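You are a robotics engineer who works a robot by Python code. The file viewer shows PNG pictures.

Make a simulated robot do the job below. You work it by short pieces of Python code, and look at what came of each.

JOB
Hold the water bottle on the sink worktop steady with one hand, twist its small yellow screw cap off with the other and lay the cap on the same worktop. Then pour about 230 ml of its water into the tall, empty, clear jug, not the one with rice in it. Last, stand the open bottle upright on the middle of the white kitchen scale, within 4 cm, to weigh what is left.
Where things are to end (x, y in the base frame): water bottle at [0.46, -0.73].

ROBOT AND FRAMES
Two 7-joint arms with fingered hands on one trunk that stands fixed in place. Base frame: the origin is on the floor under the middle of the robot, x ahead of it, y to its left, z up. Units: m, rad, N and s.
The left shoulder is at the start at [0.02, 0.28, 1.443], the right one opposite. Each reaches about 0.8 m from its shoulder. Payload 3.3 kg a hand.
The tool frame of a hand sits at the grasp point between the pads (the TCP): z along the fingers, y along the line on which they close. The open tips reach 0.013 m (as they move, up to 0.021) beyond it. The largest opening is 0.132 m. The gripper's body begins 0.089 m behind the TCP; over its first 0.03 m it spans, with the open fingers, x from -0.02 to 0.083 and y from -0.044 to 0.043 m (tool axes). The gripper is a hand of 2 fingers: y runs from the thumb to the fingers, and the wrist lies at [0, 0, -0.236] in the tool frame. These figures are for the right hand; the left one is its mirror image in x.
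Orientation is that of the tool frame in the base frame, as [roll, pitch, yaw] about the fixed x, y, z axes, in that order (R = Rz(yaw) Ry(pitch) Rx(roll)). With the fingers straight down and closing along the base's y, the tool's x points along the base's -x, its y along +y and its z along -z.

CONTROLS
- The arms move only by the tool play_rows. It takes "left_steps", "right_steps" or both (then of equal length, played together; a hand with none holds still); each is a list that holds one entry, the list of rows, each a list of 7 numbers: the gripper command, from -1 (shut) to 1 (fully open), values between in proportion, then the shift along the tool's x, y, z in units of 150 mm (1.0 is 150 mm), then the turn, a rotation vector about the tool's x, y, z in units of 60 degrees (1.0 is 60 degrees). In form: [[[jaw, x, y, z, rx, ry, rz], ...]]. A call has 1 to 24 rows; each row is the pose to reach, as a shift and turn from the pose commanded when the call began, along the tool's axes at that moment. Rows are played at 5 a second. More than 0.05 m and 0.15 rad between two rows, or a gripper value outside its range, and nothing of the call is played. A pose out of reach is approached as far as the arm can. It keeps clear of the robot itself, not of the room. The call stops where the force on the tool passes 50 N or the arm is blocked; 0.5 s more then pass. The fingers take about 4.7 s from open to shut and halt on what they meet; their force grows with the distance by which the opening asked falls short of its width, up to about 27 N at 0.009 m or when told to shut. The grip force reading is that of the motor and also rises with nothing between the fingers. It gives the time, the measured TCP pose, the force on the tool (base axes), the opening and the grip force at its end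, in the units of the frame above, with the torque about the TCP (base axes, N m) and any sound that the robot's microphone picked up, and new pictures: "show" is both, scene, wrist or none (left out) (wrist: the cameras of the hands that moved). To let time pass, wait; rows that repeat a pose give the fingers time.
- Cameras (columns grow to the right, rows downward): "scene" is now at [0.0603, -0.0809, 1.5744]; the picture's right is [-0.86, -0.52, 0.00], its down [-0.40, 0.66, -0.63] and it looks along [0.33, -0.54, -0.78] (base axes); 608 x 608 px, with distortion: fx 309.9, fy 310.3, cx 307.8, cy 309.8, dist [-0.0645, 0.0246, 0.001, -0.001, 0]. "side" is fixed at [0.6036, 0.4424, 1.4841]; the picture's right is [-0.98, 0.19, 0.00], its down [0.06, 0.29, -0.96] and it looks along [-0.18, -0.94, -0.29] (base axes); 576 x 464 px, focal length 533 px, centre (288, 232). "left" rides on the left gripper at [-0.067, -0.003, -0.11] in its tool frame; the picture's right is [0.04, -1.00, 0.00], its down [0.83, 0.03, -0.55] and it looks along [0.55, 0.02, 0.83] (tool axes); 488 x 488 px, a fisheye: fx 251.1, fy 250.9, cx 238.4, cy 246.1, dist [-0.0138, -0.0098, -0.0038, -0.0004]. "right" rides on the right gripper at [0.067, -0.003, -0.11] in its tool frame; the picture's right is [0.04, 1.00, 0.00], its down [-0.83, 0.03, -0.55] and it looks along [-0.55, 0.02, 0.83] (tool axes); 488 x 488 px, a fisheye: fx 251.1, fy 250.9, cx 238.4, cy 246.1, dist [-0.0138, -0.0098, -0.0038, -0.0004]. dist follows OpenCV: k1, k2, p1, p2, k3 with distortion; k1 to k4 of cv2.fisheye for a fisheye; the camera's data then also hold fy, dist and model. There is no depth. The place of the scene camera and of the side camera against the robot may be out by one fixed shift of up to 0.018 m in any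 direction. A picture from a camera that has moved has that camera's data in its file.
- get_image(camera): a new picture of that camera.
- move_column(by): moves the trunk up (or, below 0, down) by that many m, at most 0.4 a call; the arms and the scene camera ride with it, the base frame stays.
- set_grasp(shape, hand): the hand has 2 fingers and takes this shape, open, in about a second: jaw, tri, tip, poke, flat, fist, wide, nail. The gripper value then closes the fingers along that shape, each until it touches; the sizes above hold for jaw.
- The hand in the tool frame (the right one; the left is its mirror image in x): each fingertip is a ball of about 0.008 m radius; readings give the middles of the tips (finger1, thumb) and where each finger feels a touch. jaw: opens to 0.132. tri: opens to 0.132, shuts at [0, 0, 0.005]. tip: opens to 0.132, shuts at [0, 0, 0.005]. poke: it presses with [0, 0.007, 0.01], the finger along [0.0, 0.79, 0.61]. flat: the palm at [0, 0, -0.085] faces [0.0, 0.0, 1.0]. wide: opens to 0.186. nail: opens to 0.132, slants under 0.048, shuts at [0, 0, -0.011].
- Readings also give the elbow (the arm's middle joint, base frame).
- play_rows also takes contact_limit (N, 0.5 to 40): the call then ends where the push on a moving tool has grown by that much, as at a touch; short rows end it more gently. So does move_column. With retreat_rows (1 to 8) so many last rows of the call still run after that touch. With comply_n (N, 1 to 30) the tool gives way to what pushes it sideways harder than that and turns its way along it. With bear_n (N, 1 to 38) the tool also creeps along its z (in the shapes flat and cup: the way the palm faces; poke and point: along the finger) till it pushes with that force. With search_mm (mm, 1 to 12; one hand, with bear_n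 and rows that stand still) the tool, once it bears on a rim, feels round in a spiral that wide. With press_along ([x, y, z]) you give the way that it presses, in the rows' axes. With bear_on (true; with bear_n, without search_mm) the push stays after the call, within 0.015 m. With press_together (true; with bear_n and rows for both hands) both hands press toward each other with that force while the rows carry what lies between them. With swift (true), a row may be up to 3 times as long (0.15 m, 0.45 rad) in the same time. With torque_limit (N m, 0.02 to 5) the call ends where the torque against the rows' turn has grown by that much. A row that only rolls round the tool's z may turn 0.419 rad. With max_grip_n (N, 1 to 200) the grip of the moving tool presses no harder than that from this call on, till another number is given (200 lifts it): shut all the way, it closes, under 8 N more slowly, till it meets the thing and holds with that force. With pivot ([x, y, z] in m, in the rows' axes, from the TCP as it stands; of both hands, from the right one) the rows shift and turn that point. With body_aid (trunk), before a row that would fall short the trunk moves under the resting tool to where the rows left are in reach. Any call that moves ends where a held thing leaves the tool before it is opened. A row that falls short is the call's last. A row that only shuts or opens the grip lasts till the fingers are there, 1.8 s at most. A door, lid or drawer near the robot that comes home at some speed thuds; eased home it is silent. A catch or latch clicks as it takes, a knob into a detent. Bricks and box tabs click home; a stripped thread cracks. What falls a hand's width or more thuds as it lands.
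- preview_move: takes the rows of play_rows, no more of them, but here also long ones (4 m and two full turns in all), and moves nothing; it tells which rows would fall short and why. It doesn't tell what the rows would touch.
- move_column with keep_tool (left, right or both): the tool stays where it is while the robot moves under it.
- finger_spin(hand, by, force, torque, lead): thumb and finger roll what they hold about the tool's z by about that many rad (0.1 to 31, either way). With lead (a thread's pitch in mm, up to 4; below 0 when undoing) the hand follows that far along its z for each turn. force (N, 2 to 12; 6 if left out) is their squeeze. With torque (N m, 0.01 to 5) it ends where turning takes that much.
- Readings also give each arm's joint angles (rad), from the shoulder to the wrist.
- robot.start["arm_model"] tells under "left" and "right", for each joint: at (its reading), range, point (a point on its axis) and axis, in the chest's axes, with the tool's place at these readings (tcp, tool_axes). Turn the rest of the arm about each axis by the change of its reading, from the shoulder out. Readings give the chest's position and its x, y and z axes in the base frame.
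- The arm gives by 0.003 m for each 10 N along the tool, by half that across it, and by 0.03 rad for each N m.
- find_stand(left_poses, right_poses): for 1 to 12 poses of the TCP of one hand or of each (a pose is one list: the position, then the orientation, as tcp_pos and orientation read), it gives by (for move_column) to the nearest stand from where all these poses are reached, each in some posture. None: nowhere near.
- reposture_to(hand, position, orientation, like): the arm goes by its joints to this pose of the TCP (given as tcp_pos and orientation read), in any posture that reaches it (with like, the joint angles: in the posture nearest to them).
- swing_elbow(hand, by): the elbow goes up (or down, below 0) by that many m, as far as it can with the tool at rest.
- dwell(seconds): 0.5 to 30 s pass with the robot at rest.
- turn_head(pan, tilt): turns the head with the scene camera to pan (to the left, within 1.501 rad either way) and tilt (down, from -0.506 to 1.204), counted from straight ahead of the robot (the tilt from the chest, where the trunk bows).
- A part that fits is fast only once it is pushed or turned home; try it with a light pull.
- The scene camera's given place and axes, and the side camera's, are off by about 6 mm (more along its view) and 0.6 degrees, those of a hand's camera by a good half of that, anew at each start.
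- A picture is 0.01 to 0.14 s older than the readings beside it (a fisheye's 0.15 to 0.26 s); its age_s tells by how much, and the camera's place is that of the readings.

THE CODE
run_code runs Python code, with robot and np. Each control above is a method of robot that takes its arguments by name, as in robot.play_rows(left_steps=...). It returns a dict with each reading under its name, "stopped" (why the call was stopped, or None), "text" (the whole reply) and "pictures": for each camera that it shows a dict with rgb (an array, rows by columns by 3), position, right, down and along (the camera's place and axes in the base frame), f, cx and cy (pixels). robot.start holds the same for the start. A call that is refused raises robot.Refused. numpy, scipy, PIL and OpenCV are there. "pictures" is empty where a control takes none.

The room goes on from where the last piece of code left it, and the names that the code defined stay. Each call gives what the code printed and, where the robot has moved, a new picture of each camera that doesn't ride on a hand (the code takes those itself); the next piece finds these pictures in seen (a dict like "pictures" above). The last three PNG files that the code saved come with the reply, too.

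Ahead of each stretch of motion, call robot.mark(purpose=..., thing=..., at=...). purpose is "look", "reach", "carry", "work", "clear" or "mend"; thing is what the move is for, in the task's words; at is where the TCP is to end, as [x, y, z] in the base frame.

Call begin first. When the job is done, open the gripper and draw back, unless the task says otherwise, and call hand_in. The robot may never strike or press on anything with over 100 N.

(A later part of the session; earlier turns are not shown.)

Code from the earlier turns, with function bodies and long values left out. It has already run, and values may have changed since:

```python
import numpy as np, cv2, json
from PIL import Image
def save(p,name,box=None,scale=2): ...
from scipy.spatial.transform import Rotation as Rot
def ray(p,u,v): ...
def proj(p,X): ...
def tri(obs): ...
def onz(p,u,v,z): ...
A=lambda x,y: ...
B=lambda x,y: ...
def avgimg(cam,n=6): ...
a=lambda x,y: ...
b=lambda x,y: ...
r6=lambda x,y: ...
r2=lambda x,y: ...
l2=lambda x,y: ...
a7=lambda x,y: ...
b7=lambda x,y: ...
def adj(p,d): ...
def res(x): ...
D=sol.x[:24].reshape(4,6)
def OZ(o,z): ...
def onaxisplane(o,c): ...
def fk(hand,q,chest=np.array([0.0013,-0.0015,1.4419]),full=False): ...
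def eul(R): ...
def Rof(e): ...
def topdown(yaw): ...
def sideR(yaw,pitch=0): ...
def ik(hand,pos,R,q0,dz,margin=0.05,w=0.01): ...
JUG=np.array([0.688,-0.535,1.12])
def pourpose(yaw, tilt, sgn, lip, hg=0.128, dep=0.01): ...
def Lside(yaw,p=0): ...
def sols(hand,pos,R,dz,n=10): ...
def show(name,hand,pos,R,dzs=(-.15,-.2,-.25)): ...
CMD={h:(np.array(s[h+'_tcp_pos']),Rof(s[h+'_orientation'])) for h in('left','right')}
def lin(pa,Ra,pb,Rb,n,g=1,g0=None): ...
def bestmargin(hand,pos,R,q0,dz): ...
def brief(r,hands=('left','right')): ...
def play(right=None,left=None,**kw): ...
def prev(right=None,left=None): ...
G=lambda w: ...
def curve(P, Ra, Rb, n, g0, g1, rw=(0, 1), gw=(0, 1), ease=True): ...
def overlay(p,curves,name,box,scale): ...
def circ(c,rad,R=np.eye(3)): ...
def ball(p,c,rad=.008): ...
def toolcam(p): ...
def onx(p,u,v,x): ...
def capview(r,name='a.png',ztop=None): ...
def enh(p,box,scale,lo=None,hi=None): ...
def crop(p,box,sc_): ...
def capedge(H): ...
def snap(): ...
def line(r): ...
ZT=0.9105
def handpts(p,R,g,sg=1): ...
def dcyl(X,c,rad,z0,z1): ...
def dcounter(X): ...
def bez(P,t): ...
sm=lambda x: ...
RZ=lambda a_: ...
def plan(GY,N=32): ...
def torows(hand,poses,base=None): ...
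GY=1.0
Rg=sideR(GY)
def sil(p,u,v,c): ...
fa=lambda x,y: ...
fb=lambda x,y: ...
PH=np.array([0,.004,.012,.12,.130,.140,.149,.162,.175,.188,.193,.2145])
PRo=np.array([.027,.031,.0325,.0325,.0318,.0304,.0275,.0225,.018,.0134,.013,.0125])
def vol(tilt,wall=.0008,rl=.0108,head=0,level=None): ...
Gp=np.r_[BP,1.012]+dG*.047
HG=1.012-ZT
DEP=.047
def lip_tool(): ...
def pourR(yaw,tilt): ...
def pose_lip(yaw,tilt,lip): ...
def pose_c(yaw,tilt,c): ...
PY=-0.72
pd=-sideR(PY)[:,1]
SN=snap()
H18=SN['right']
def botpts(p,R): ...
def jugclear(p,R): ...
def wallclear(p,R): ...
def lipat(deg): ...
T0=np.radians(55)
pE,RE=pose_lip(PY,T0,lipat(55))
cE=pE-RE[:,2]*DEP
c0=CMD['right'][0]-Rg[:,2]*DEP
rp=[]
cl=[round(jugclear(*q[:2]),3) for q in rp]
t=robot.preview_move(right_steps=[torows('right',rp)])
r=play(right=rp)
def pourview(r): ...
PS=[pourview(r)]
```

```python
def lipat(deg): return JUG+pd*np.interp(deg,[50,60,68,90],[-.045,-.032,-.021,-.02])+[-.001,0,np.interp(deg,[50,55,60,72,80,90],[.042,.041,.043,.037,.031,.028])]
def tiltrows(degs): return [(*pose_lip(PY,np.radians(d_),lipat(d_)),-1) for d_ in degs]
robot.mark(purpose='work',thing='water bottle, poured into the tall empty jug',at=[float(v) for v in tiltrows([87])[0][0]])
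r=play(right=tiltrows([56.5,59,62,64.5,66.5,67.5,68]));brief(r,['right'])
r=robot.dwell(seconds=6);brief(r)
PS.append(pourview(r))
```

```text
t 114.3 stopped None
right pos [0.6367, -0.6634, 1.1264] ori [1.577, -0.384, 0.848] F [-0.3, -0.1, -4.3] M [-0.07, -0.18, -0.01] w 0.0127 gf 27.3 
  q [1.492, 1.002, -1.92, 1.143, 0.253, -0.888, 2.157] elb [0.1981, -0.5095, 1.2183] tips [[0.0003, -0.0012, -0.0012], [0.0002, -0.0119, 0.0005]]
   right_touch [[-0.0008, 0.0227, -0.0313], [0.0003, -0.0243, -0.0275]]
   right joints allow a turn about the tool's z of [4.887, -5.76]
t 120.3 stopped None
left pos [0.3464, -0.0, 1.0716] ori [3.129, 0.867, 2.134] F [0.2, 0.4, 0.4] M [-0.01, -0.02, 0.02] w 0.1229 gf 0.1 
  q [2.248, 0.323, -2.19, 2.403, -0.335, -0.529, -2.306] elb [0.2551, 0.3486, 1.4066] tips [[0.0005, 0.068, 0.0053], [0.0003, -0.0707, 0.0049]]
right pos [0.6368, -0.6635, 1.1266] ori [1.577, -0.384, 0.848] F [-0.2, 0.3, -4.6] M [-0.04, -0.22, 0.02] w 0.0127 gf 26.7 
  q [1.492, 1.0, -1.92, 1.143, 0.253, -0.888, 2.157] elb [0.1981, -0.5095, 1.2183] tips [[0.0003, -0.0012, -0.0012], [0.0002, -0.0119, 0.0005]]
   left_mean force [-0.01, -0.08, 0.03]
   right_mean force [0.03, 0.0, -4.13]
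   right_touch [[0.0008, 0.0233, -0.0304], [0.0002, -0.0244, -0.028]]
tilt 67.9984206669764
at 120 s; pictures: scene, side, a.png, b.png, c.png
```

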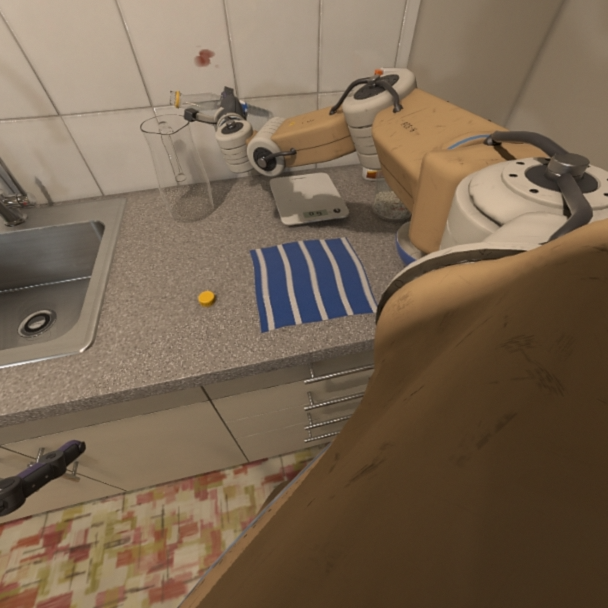

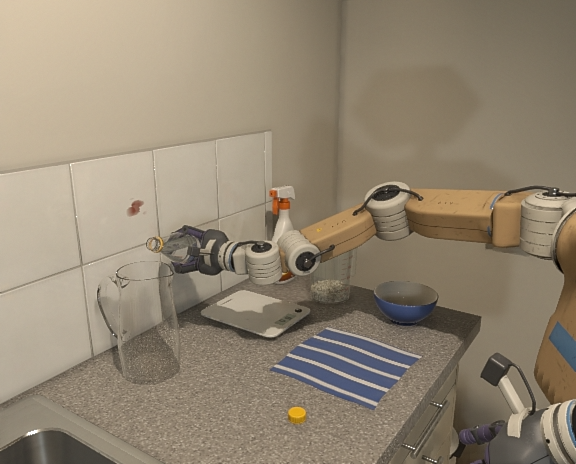

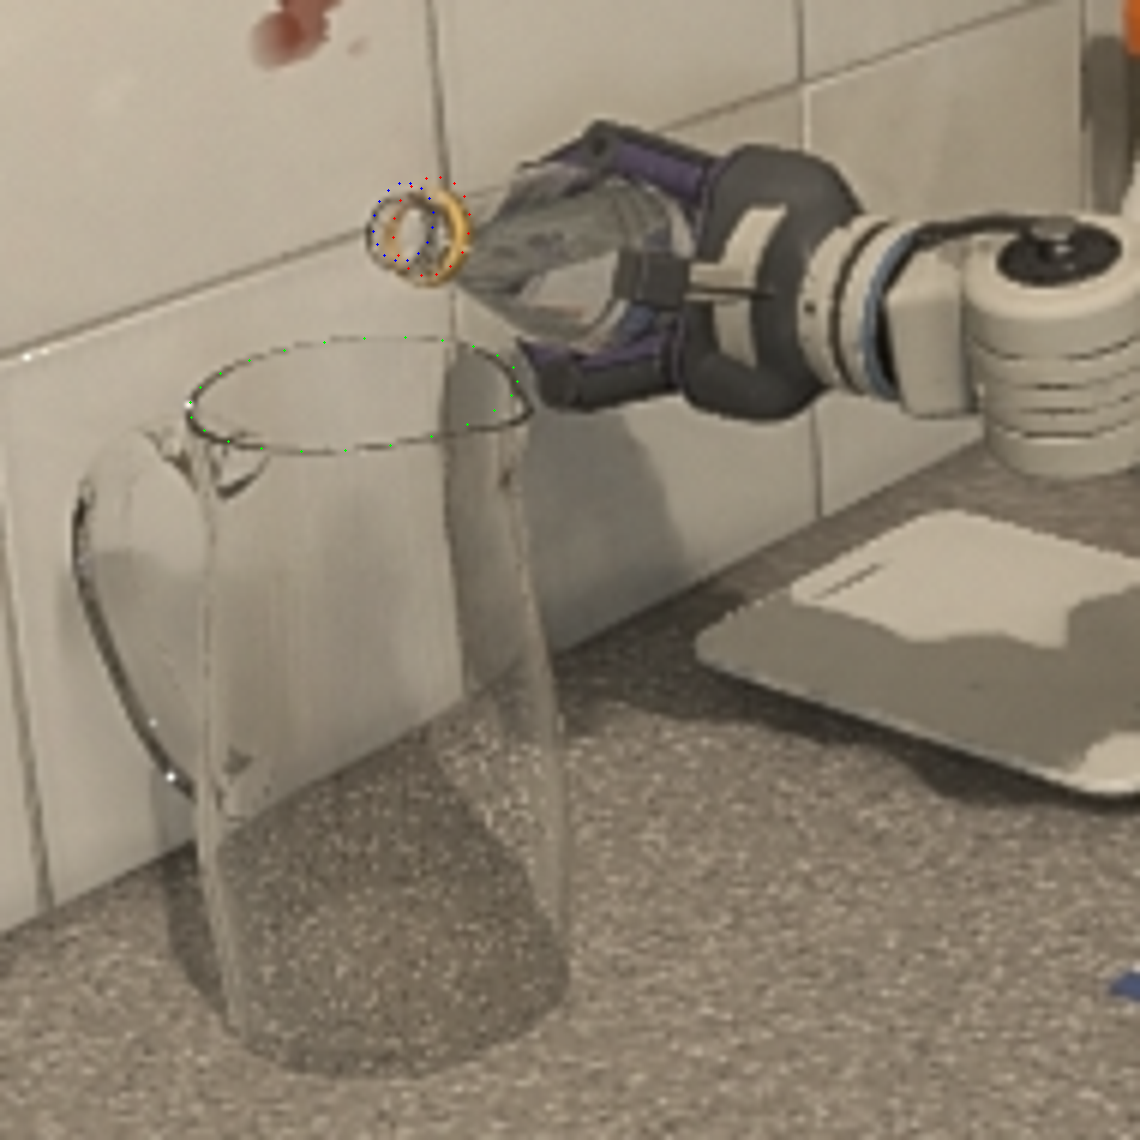

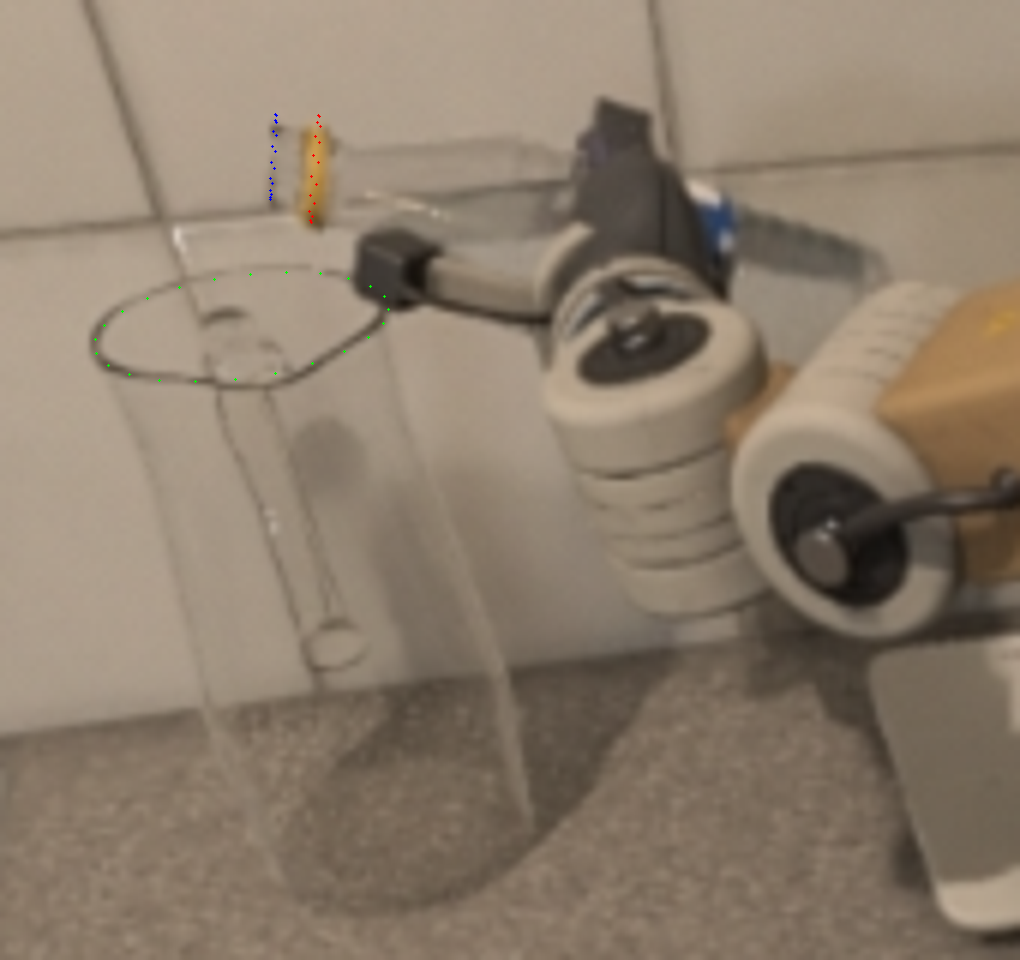

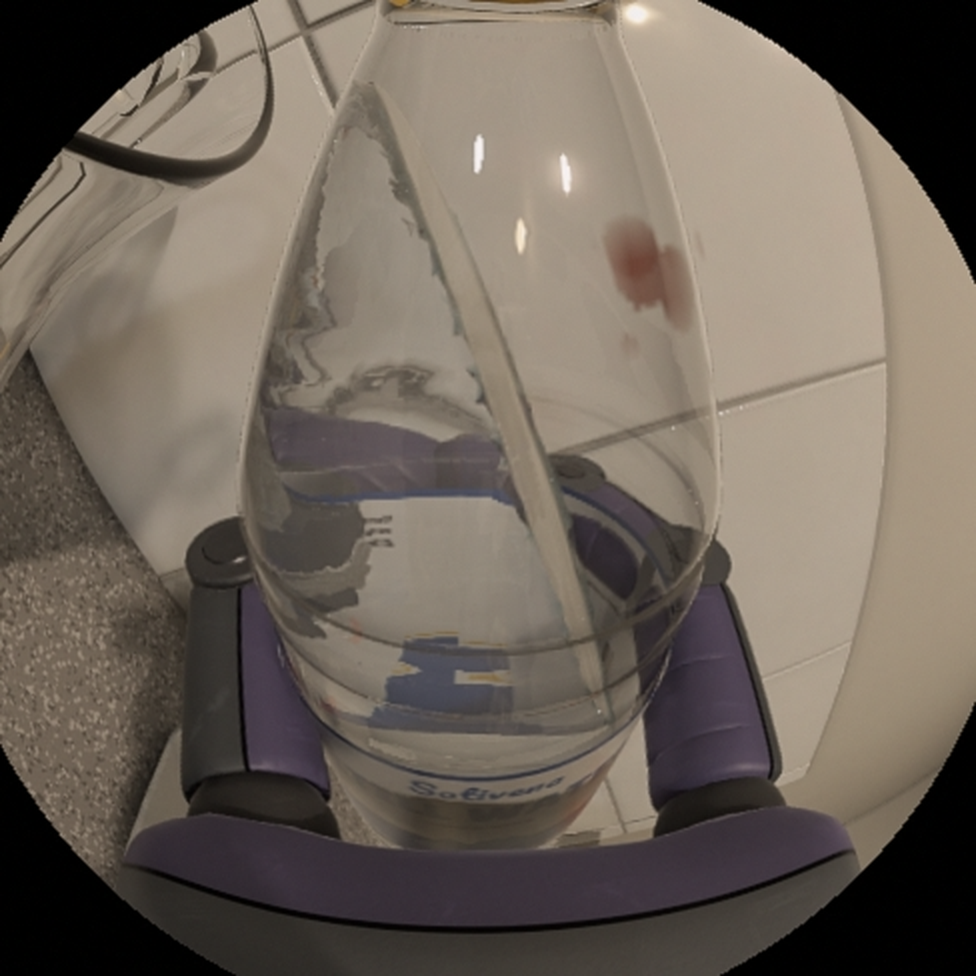

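```python
W0=4.13
ml=lambda r:(W0+r['right_mean force'][2])/9.81*1000
r=play(right=tiltrows([69,70.5,72,73.5,75,76.2,77.3,78.3,79.2,80,80.8,81.5,82.2,82.7,83]+[83]*7))
print(r['time'],r['stopped'],r['right_mean force'],r['right_force'],ml(r),r['right_moment'])
PS.append(pourview(r))
```

```text
124.8 None [-0.08, -0.01, -3.64] [0.4, 0.3, -3.4] 49.94903160040772 [-0.07, -0.16, 0.0]
tilt 83.12450645843013
at 125 s; pictures: scene, side, a.png, b.png, c.png
```

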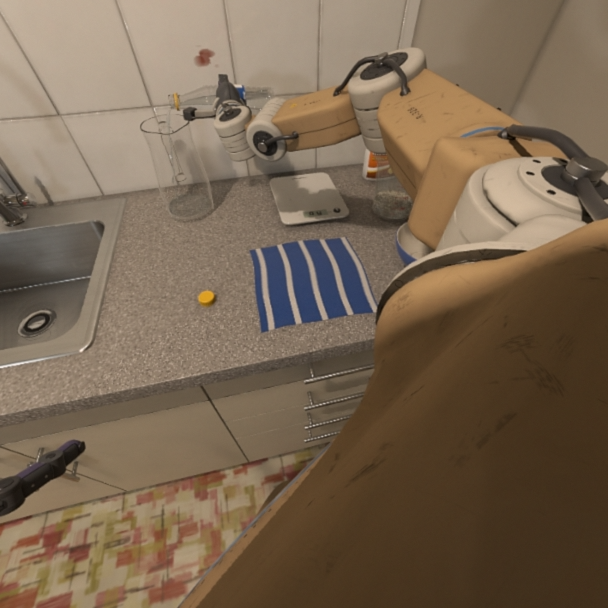

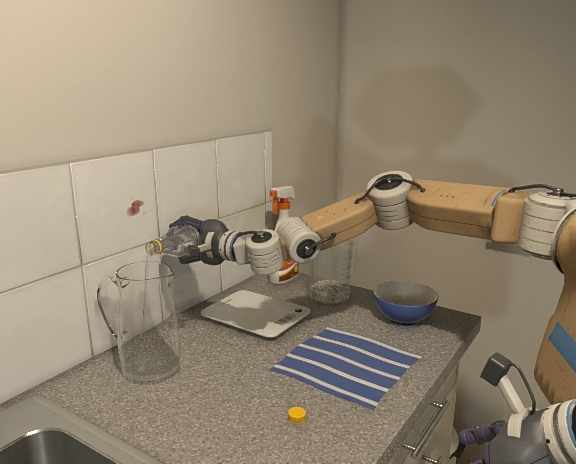

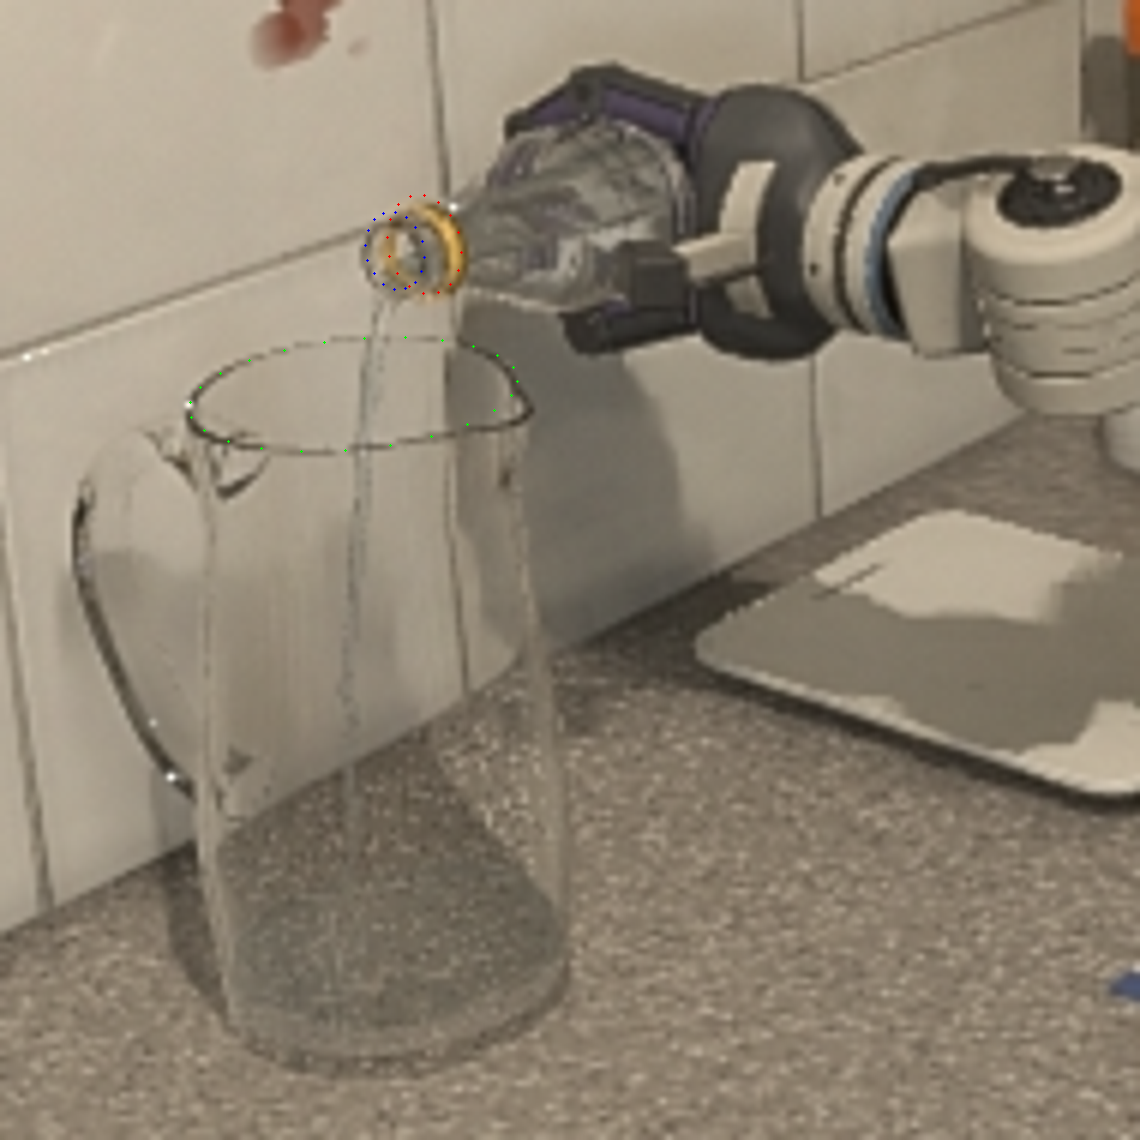

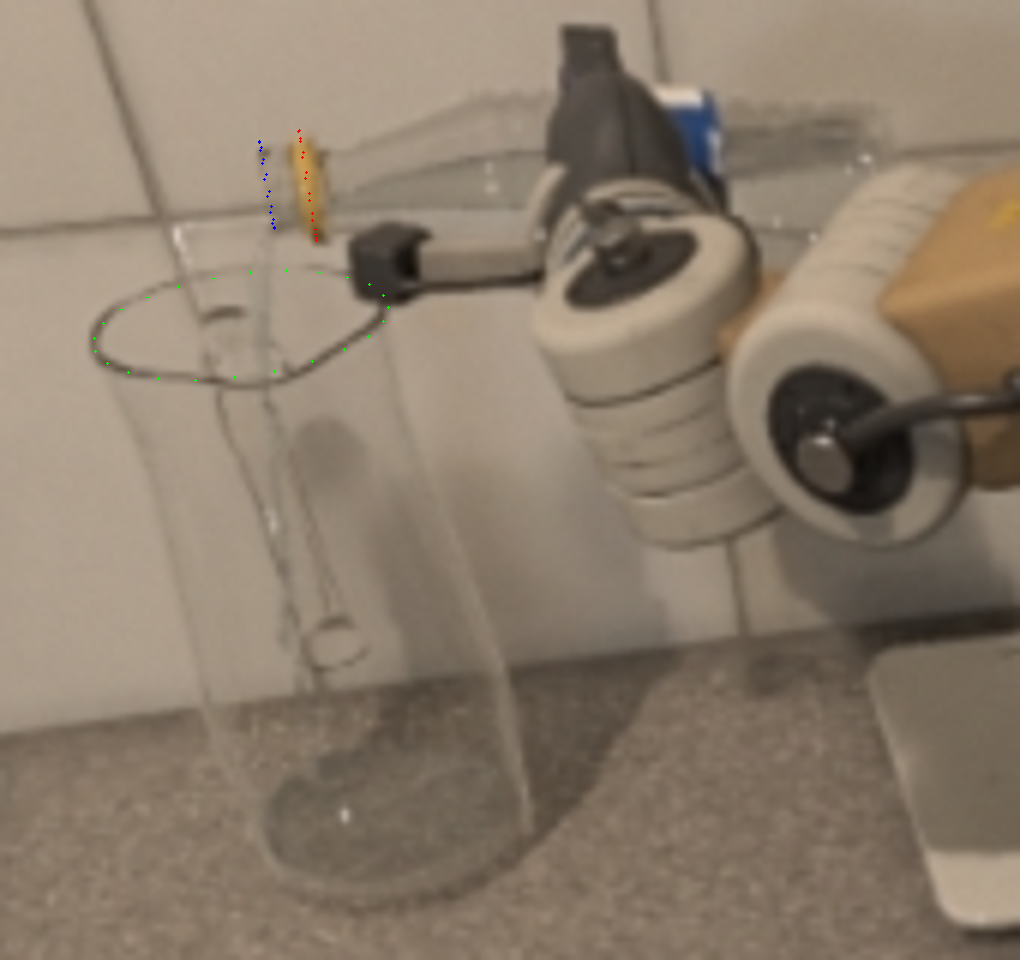

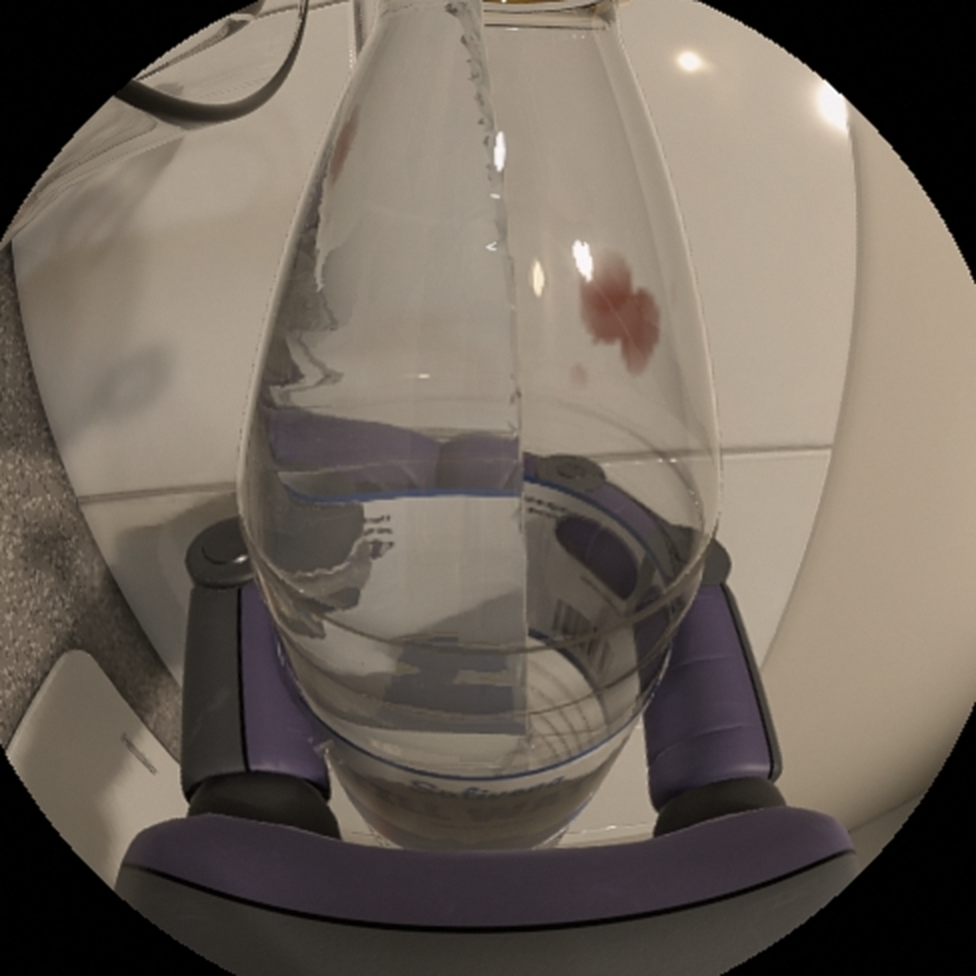

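```python
r=play(right=tiltrows([83.5,84.2,84.9,85.6,86.2,86.8,87.3,87.7,88]+[88]*5))
print(r['time'],r['right_mean force'],ml(r))
for i in range(3):
    if ml(r)>222 and i>0: break
    r=robot.dwell(seconds=2);print(r['time'],r['right_mean force'],ml(r),r['left_mean force'])
PS.append(pourview(r))
```

```text
131.0 [0.07, -0.03, -2.37] 179.40876656472983
133.1 [0.13, 0.12, -2.39] 177.3700305810397 [-0.01, 0.01, 0.06]
135.1 [0.02, 0.14, -2.09] 207.95107033639144 [-0.17, 0.15, -0.02]
137.1 [-0.18, -0.18, -2.04] 213.0479102956167 [0.02, 0.03, 0.09]
tilt 88.28112661460753
at 137 s; pictures: scene, side, a.png, b.png, c.png
```

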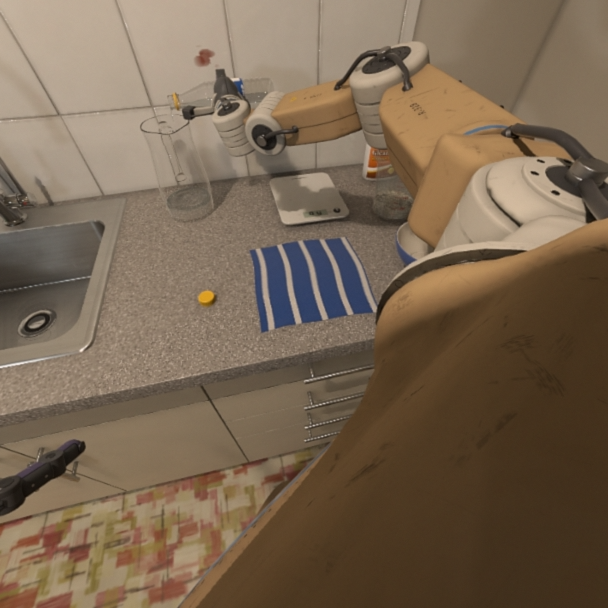

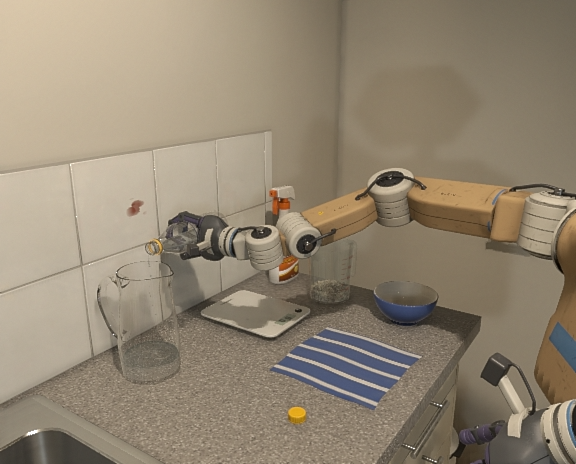

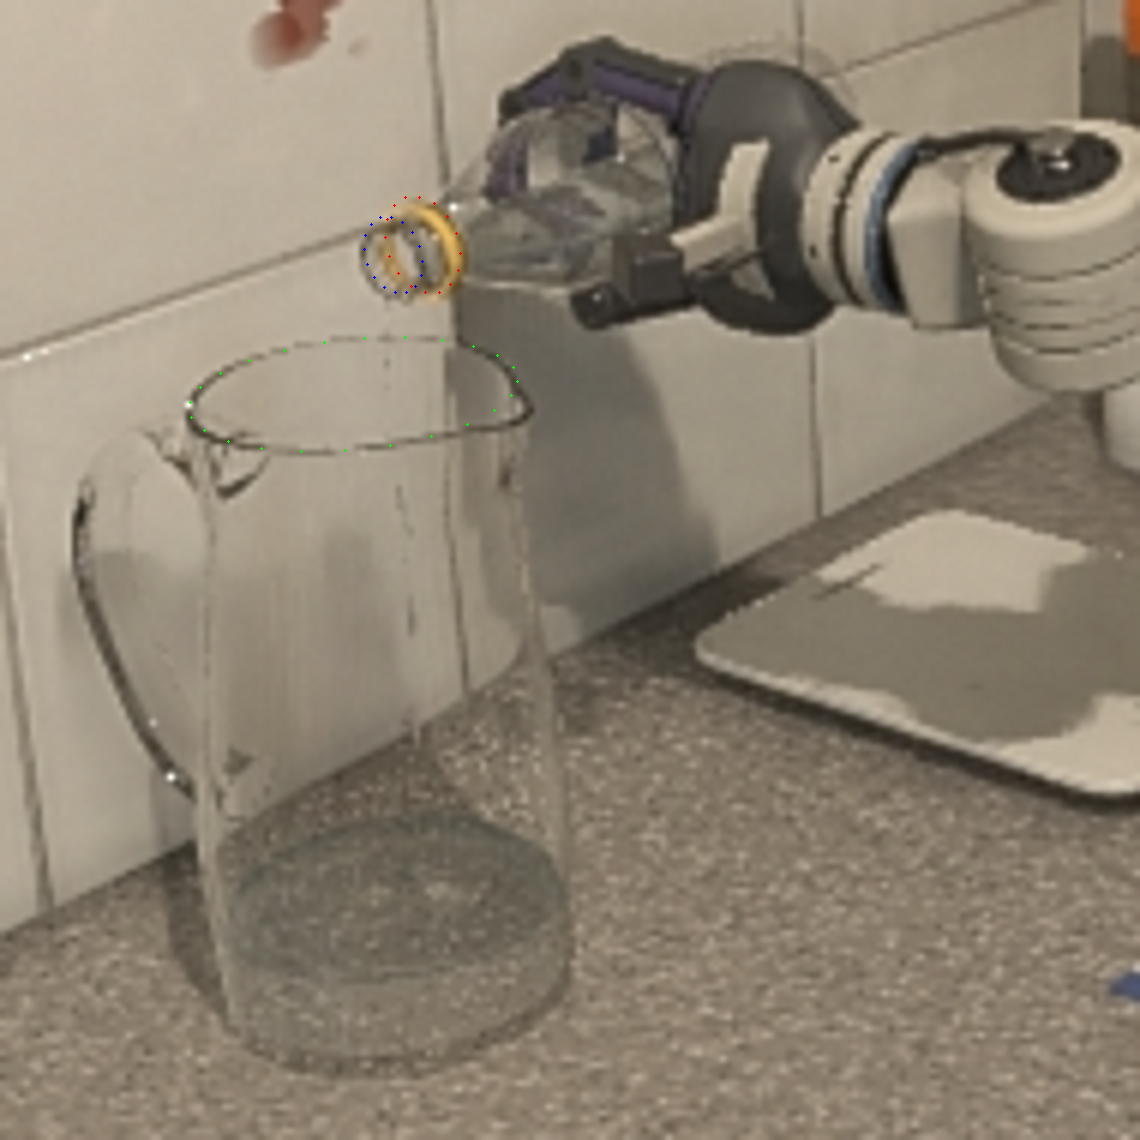

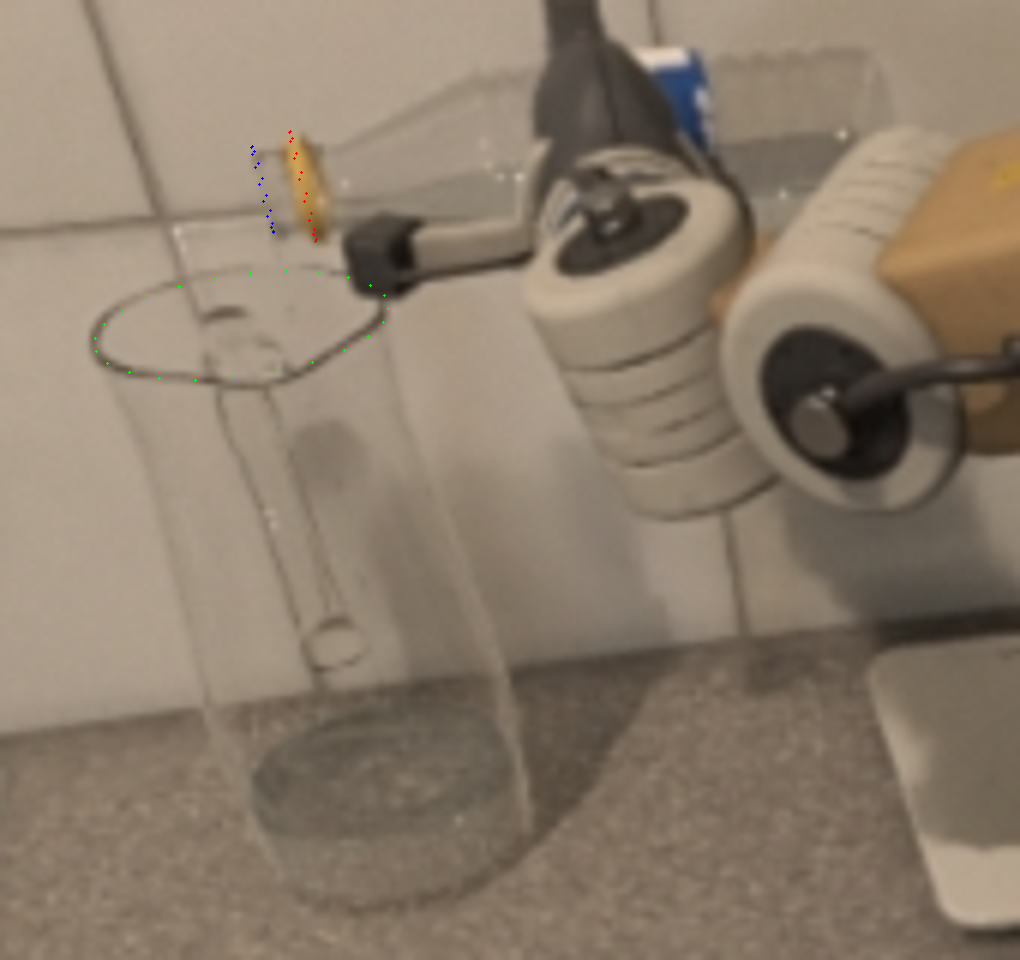

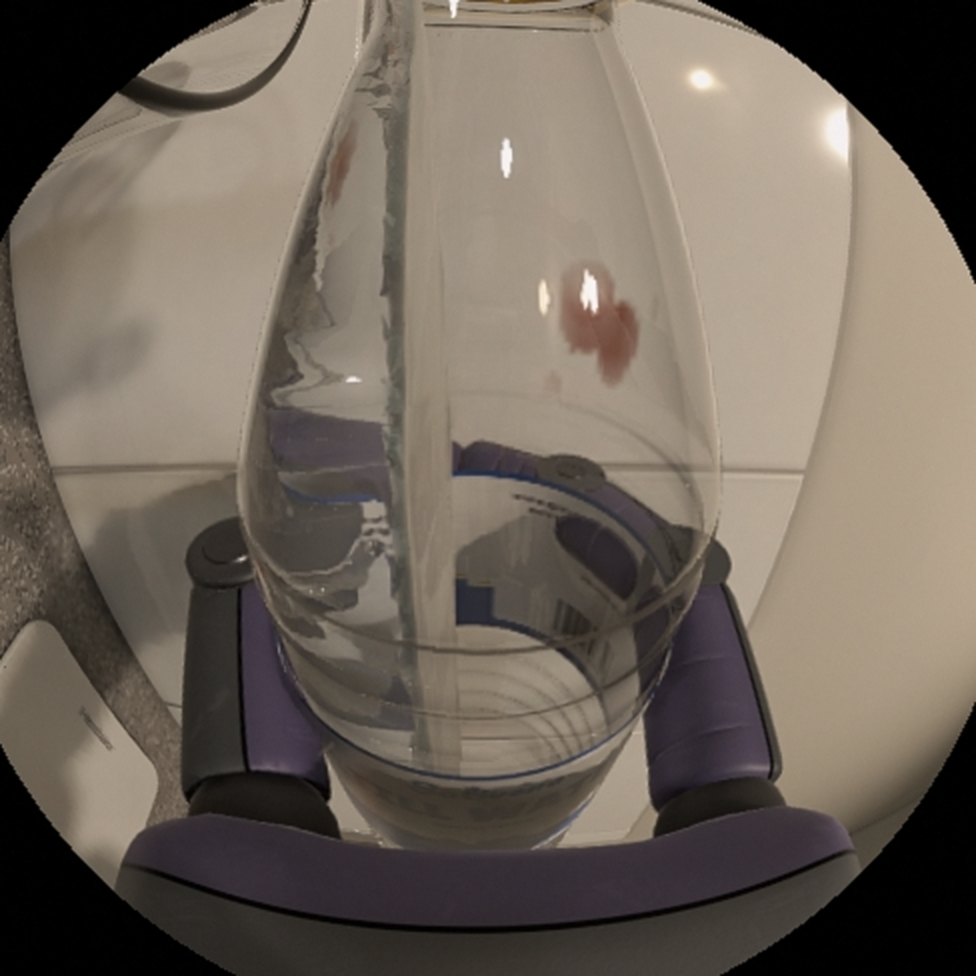

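```python
r=robot.dwell(seconds=4);print(r['time'],r['right_mean force'],ml(r),r['left_mean force'])
SN=snap();PS.append(SN)
Image.fromarray(np.vstack([crop(P['right'],(115,165,375,205),5) for P in PS[1:]])).save('a.png')
Image.fromarray(np.hstack([crop(P['side'],(112,330,188,392),6) for P in PS[2:]])).save('b.png')
Image.fromarray(np.hstack([crop(P['scene'],(160,178,220,228),8) for P in PS[2:]])).save('c.png')
```

```text
144.4 [-0.17, 0.01, -1.87] 230.37716615698264 [0.01, 0.02, -0.15]
at 145 s; pictures: scene, side, a.png, b.png, c.png
```

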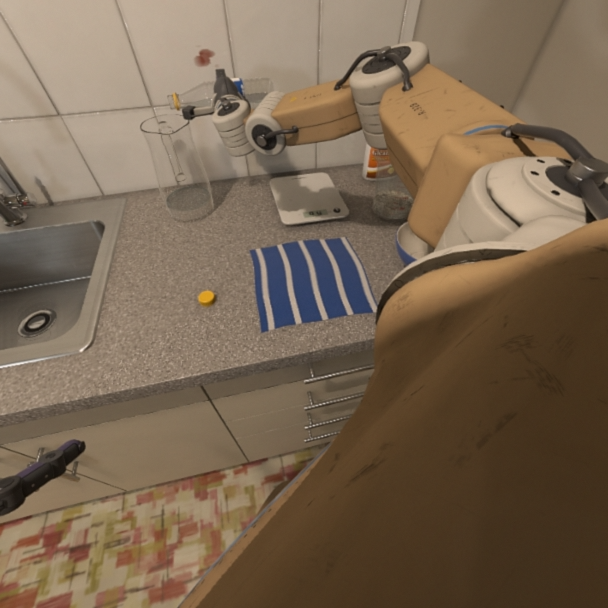

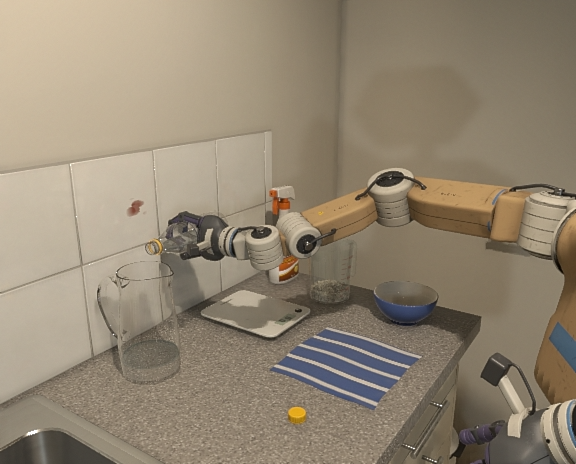

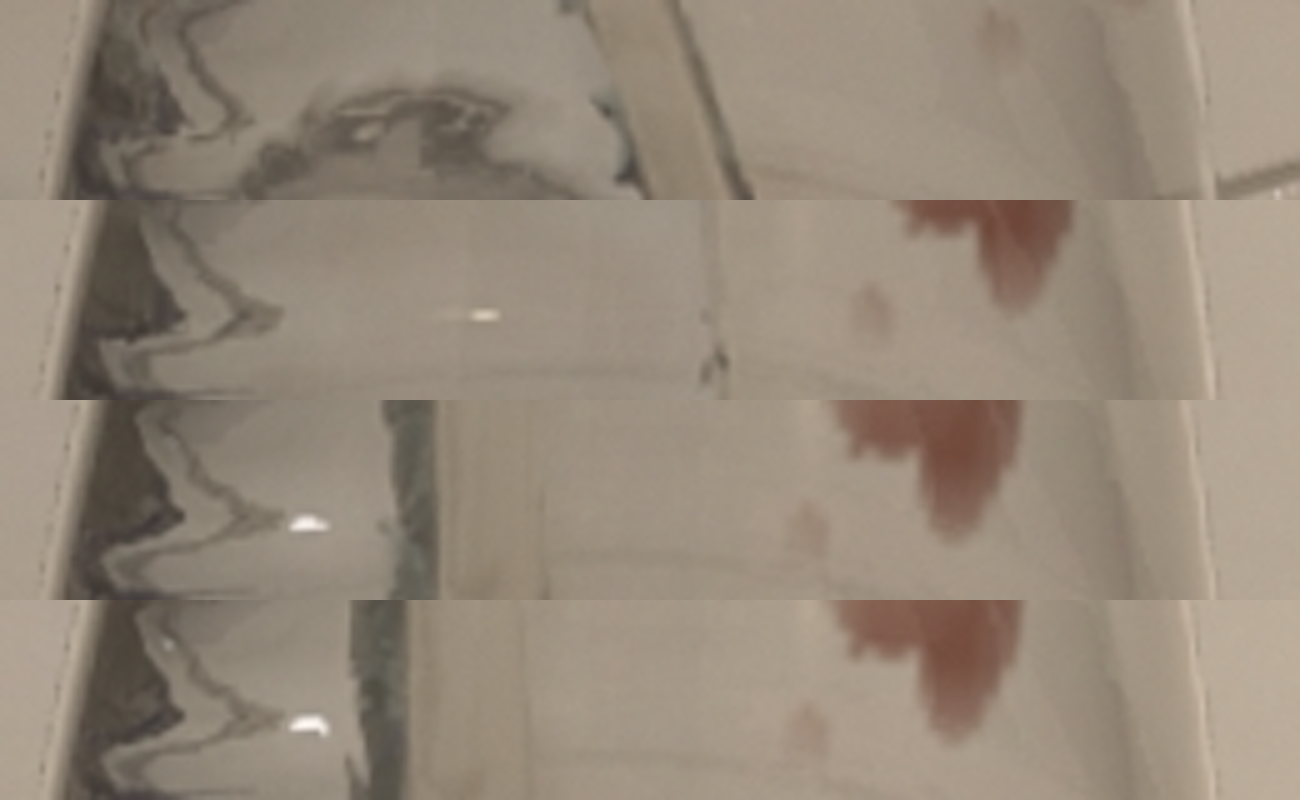

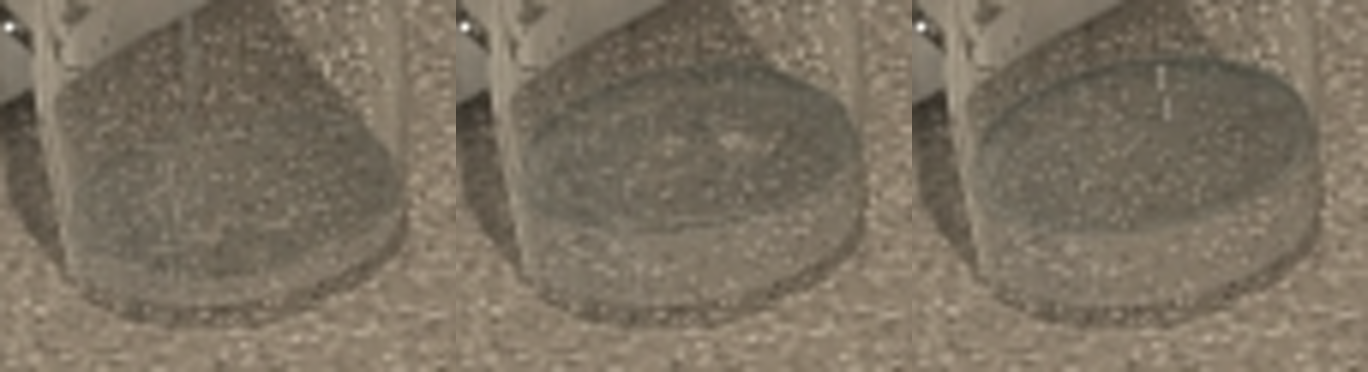

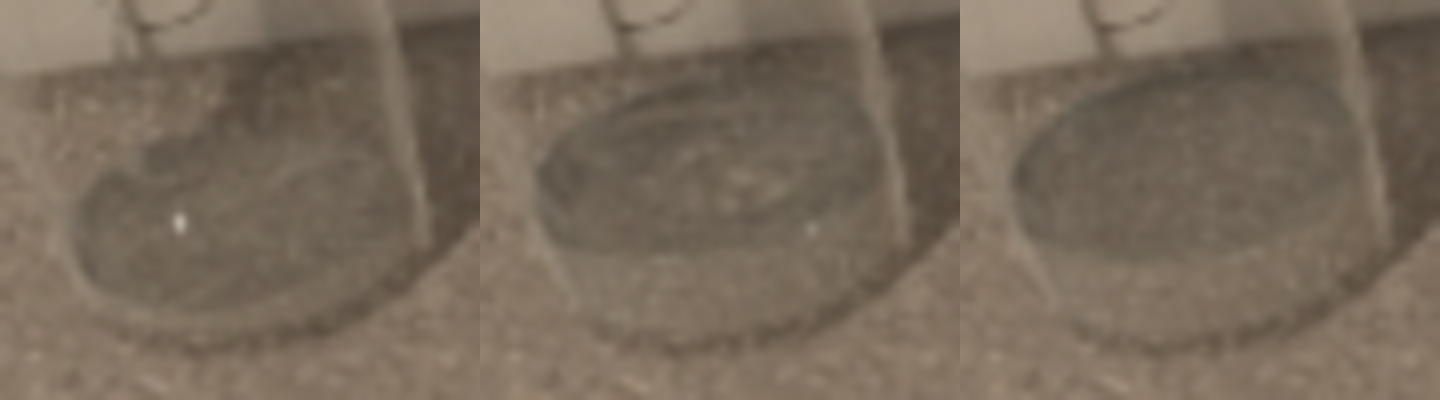

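```python
SC=np.array([0.456,-0.727]);SY=-0.78;cS=np.r_[SC,0.9275+HG+0.012]
rp=tiltrows([86.5,83,78,72,66,60,55])
c0=rp[-1][0]-rp[-1][1][:,2]*DEP
for i in range(1,18):
    u=i/17;v=.55*(1-(1-u)**2)+.45*sm(u)
    rp.append((*pose_c(PY+(SY-PY)*v,np.radians(55)*(1-min(1,u/.85))**1.5,bez([c0,c0+[-.03,-.025,-.02],cS+[.01,.005,.045],cS],v)),-1))
print(np.round([jugclear(*q[:2]) for q in rp],3));print(np.round([min(X[2] for X in circ(q[0]+q[1]@[-HG,0,-DEP],.031,q[1][:,[1,2,0]])) for q in rp],3))
print('step',max(np.linalg.norm(Rot.from_matrix(a_[1].T@b_[1]).as_rotvec()) for a_,b_ in zip(rp,rp[1:])))
t=robot.preview_move(right_steps=[torows('right',rp)]);print(t['text'])
robot.mark(purpose='carry',thing='water bottle onto the white kitchen scale',at=[float(v) for v in rp[-1][0]-[0,0,.012]])
if 'every row' in t['text'] and min(jugclear(*q[:2]) for q in rp)>.012: r=play(right=rp)
else: r=play(right=rp[:4])
brief(r,['right'])
SN=snap();save(SN['side'],'a.png',(90,200,420,420),4);save(SN['scene'],'b.png',(140,80,420,260),4);save(SN['right'],'c.png',None,2)
```

```text
[0.02  0.018 0.016 0.015 0.014 0.017 0.017 0.028 0.042 0.059 0.077 0.097 0.114 0.129 0.143 0.156 0.167 0.176 0.182 0.187 0.19  0.191 0.192 0.192]
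[1.117 1.106 1.09  1.073 1.056 1.04  1.023 1.013 1.004 0.997 0.991 0.985 0.98  0.976 0.972 0.967 0.963 0.959 0.954 0.95  0.946 0.943 0.94  0.939]
step 0.10471975511965996
every row is in reach
right fingertips at the last pose, as now bent (base frame): [[0.49, -0.758, 1.041], [0.499, -0.752, 1.041]]
t 150.2 stopped None
right pos [0.4905, -0.7608, 1.0407] ori [2.363, -1.567, 0.0] F [-0.8, -0.4, -1.5] M [-0.1, -0.08, 0.01] w 0.0127 gf 27.0 
  q [0.483, 1.264, -1.03, 1.283, 0.684, -0.667, 2.988] elb [0.0858, -0.5508, 1.1498] tips [[0.0003, -0.0012, -0.0012], [0.0002, -0.0119, 0.0005]]
   right_touch [[0.0001, 0.028, -0.0479], [0.0006, -0.0253, -0.0285]]
   right joints allow a turn about the tool's z of [3.316, -6.283]
at 150 s; pictures: scene, side, a.png, b.png, c.png
```

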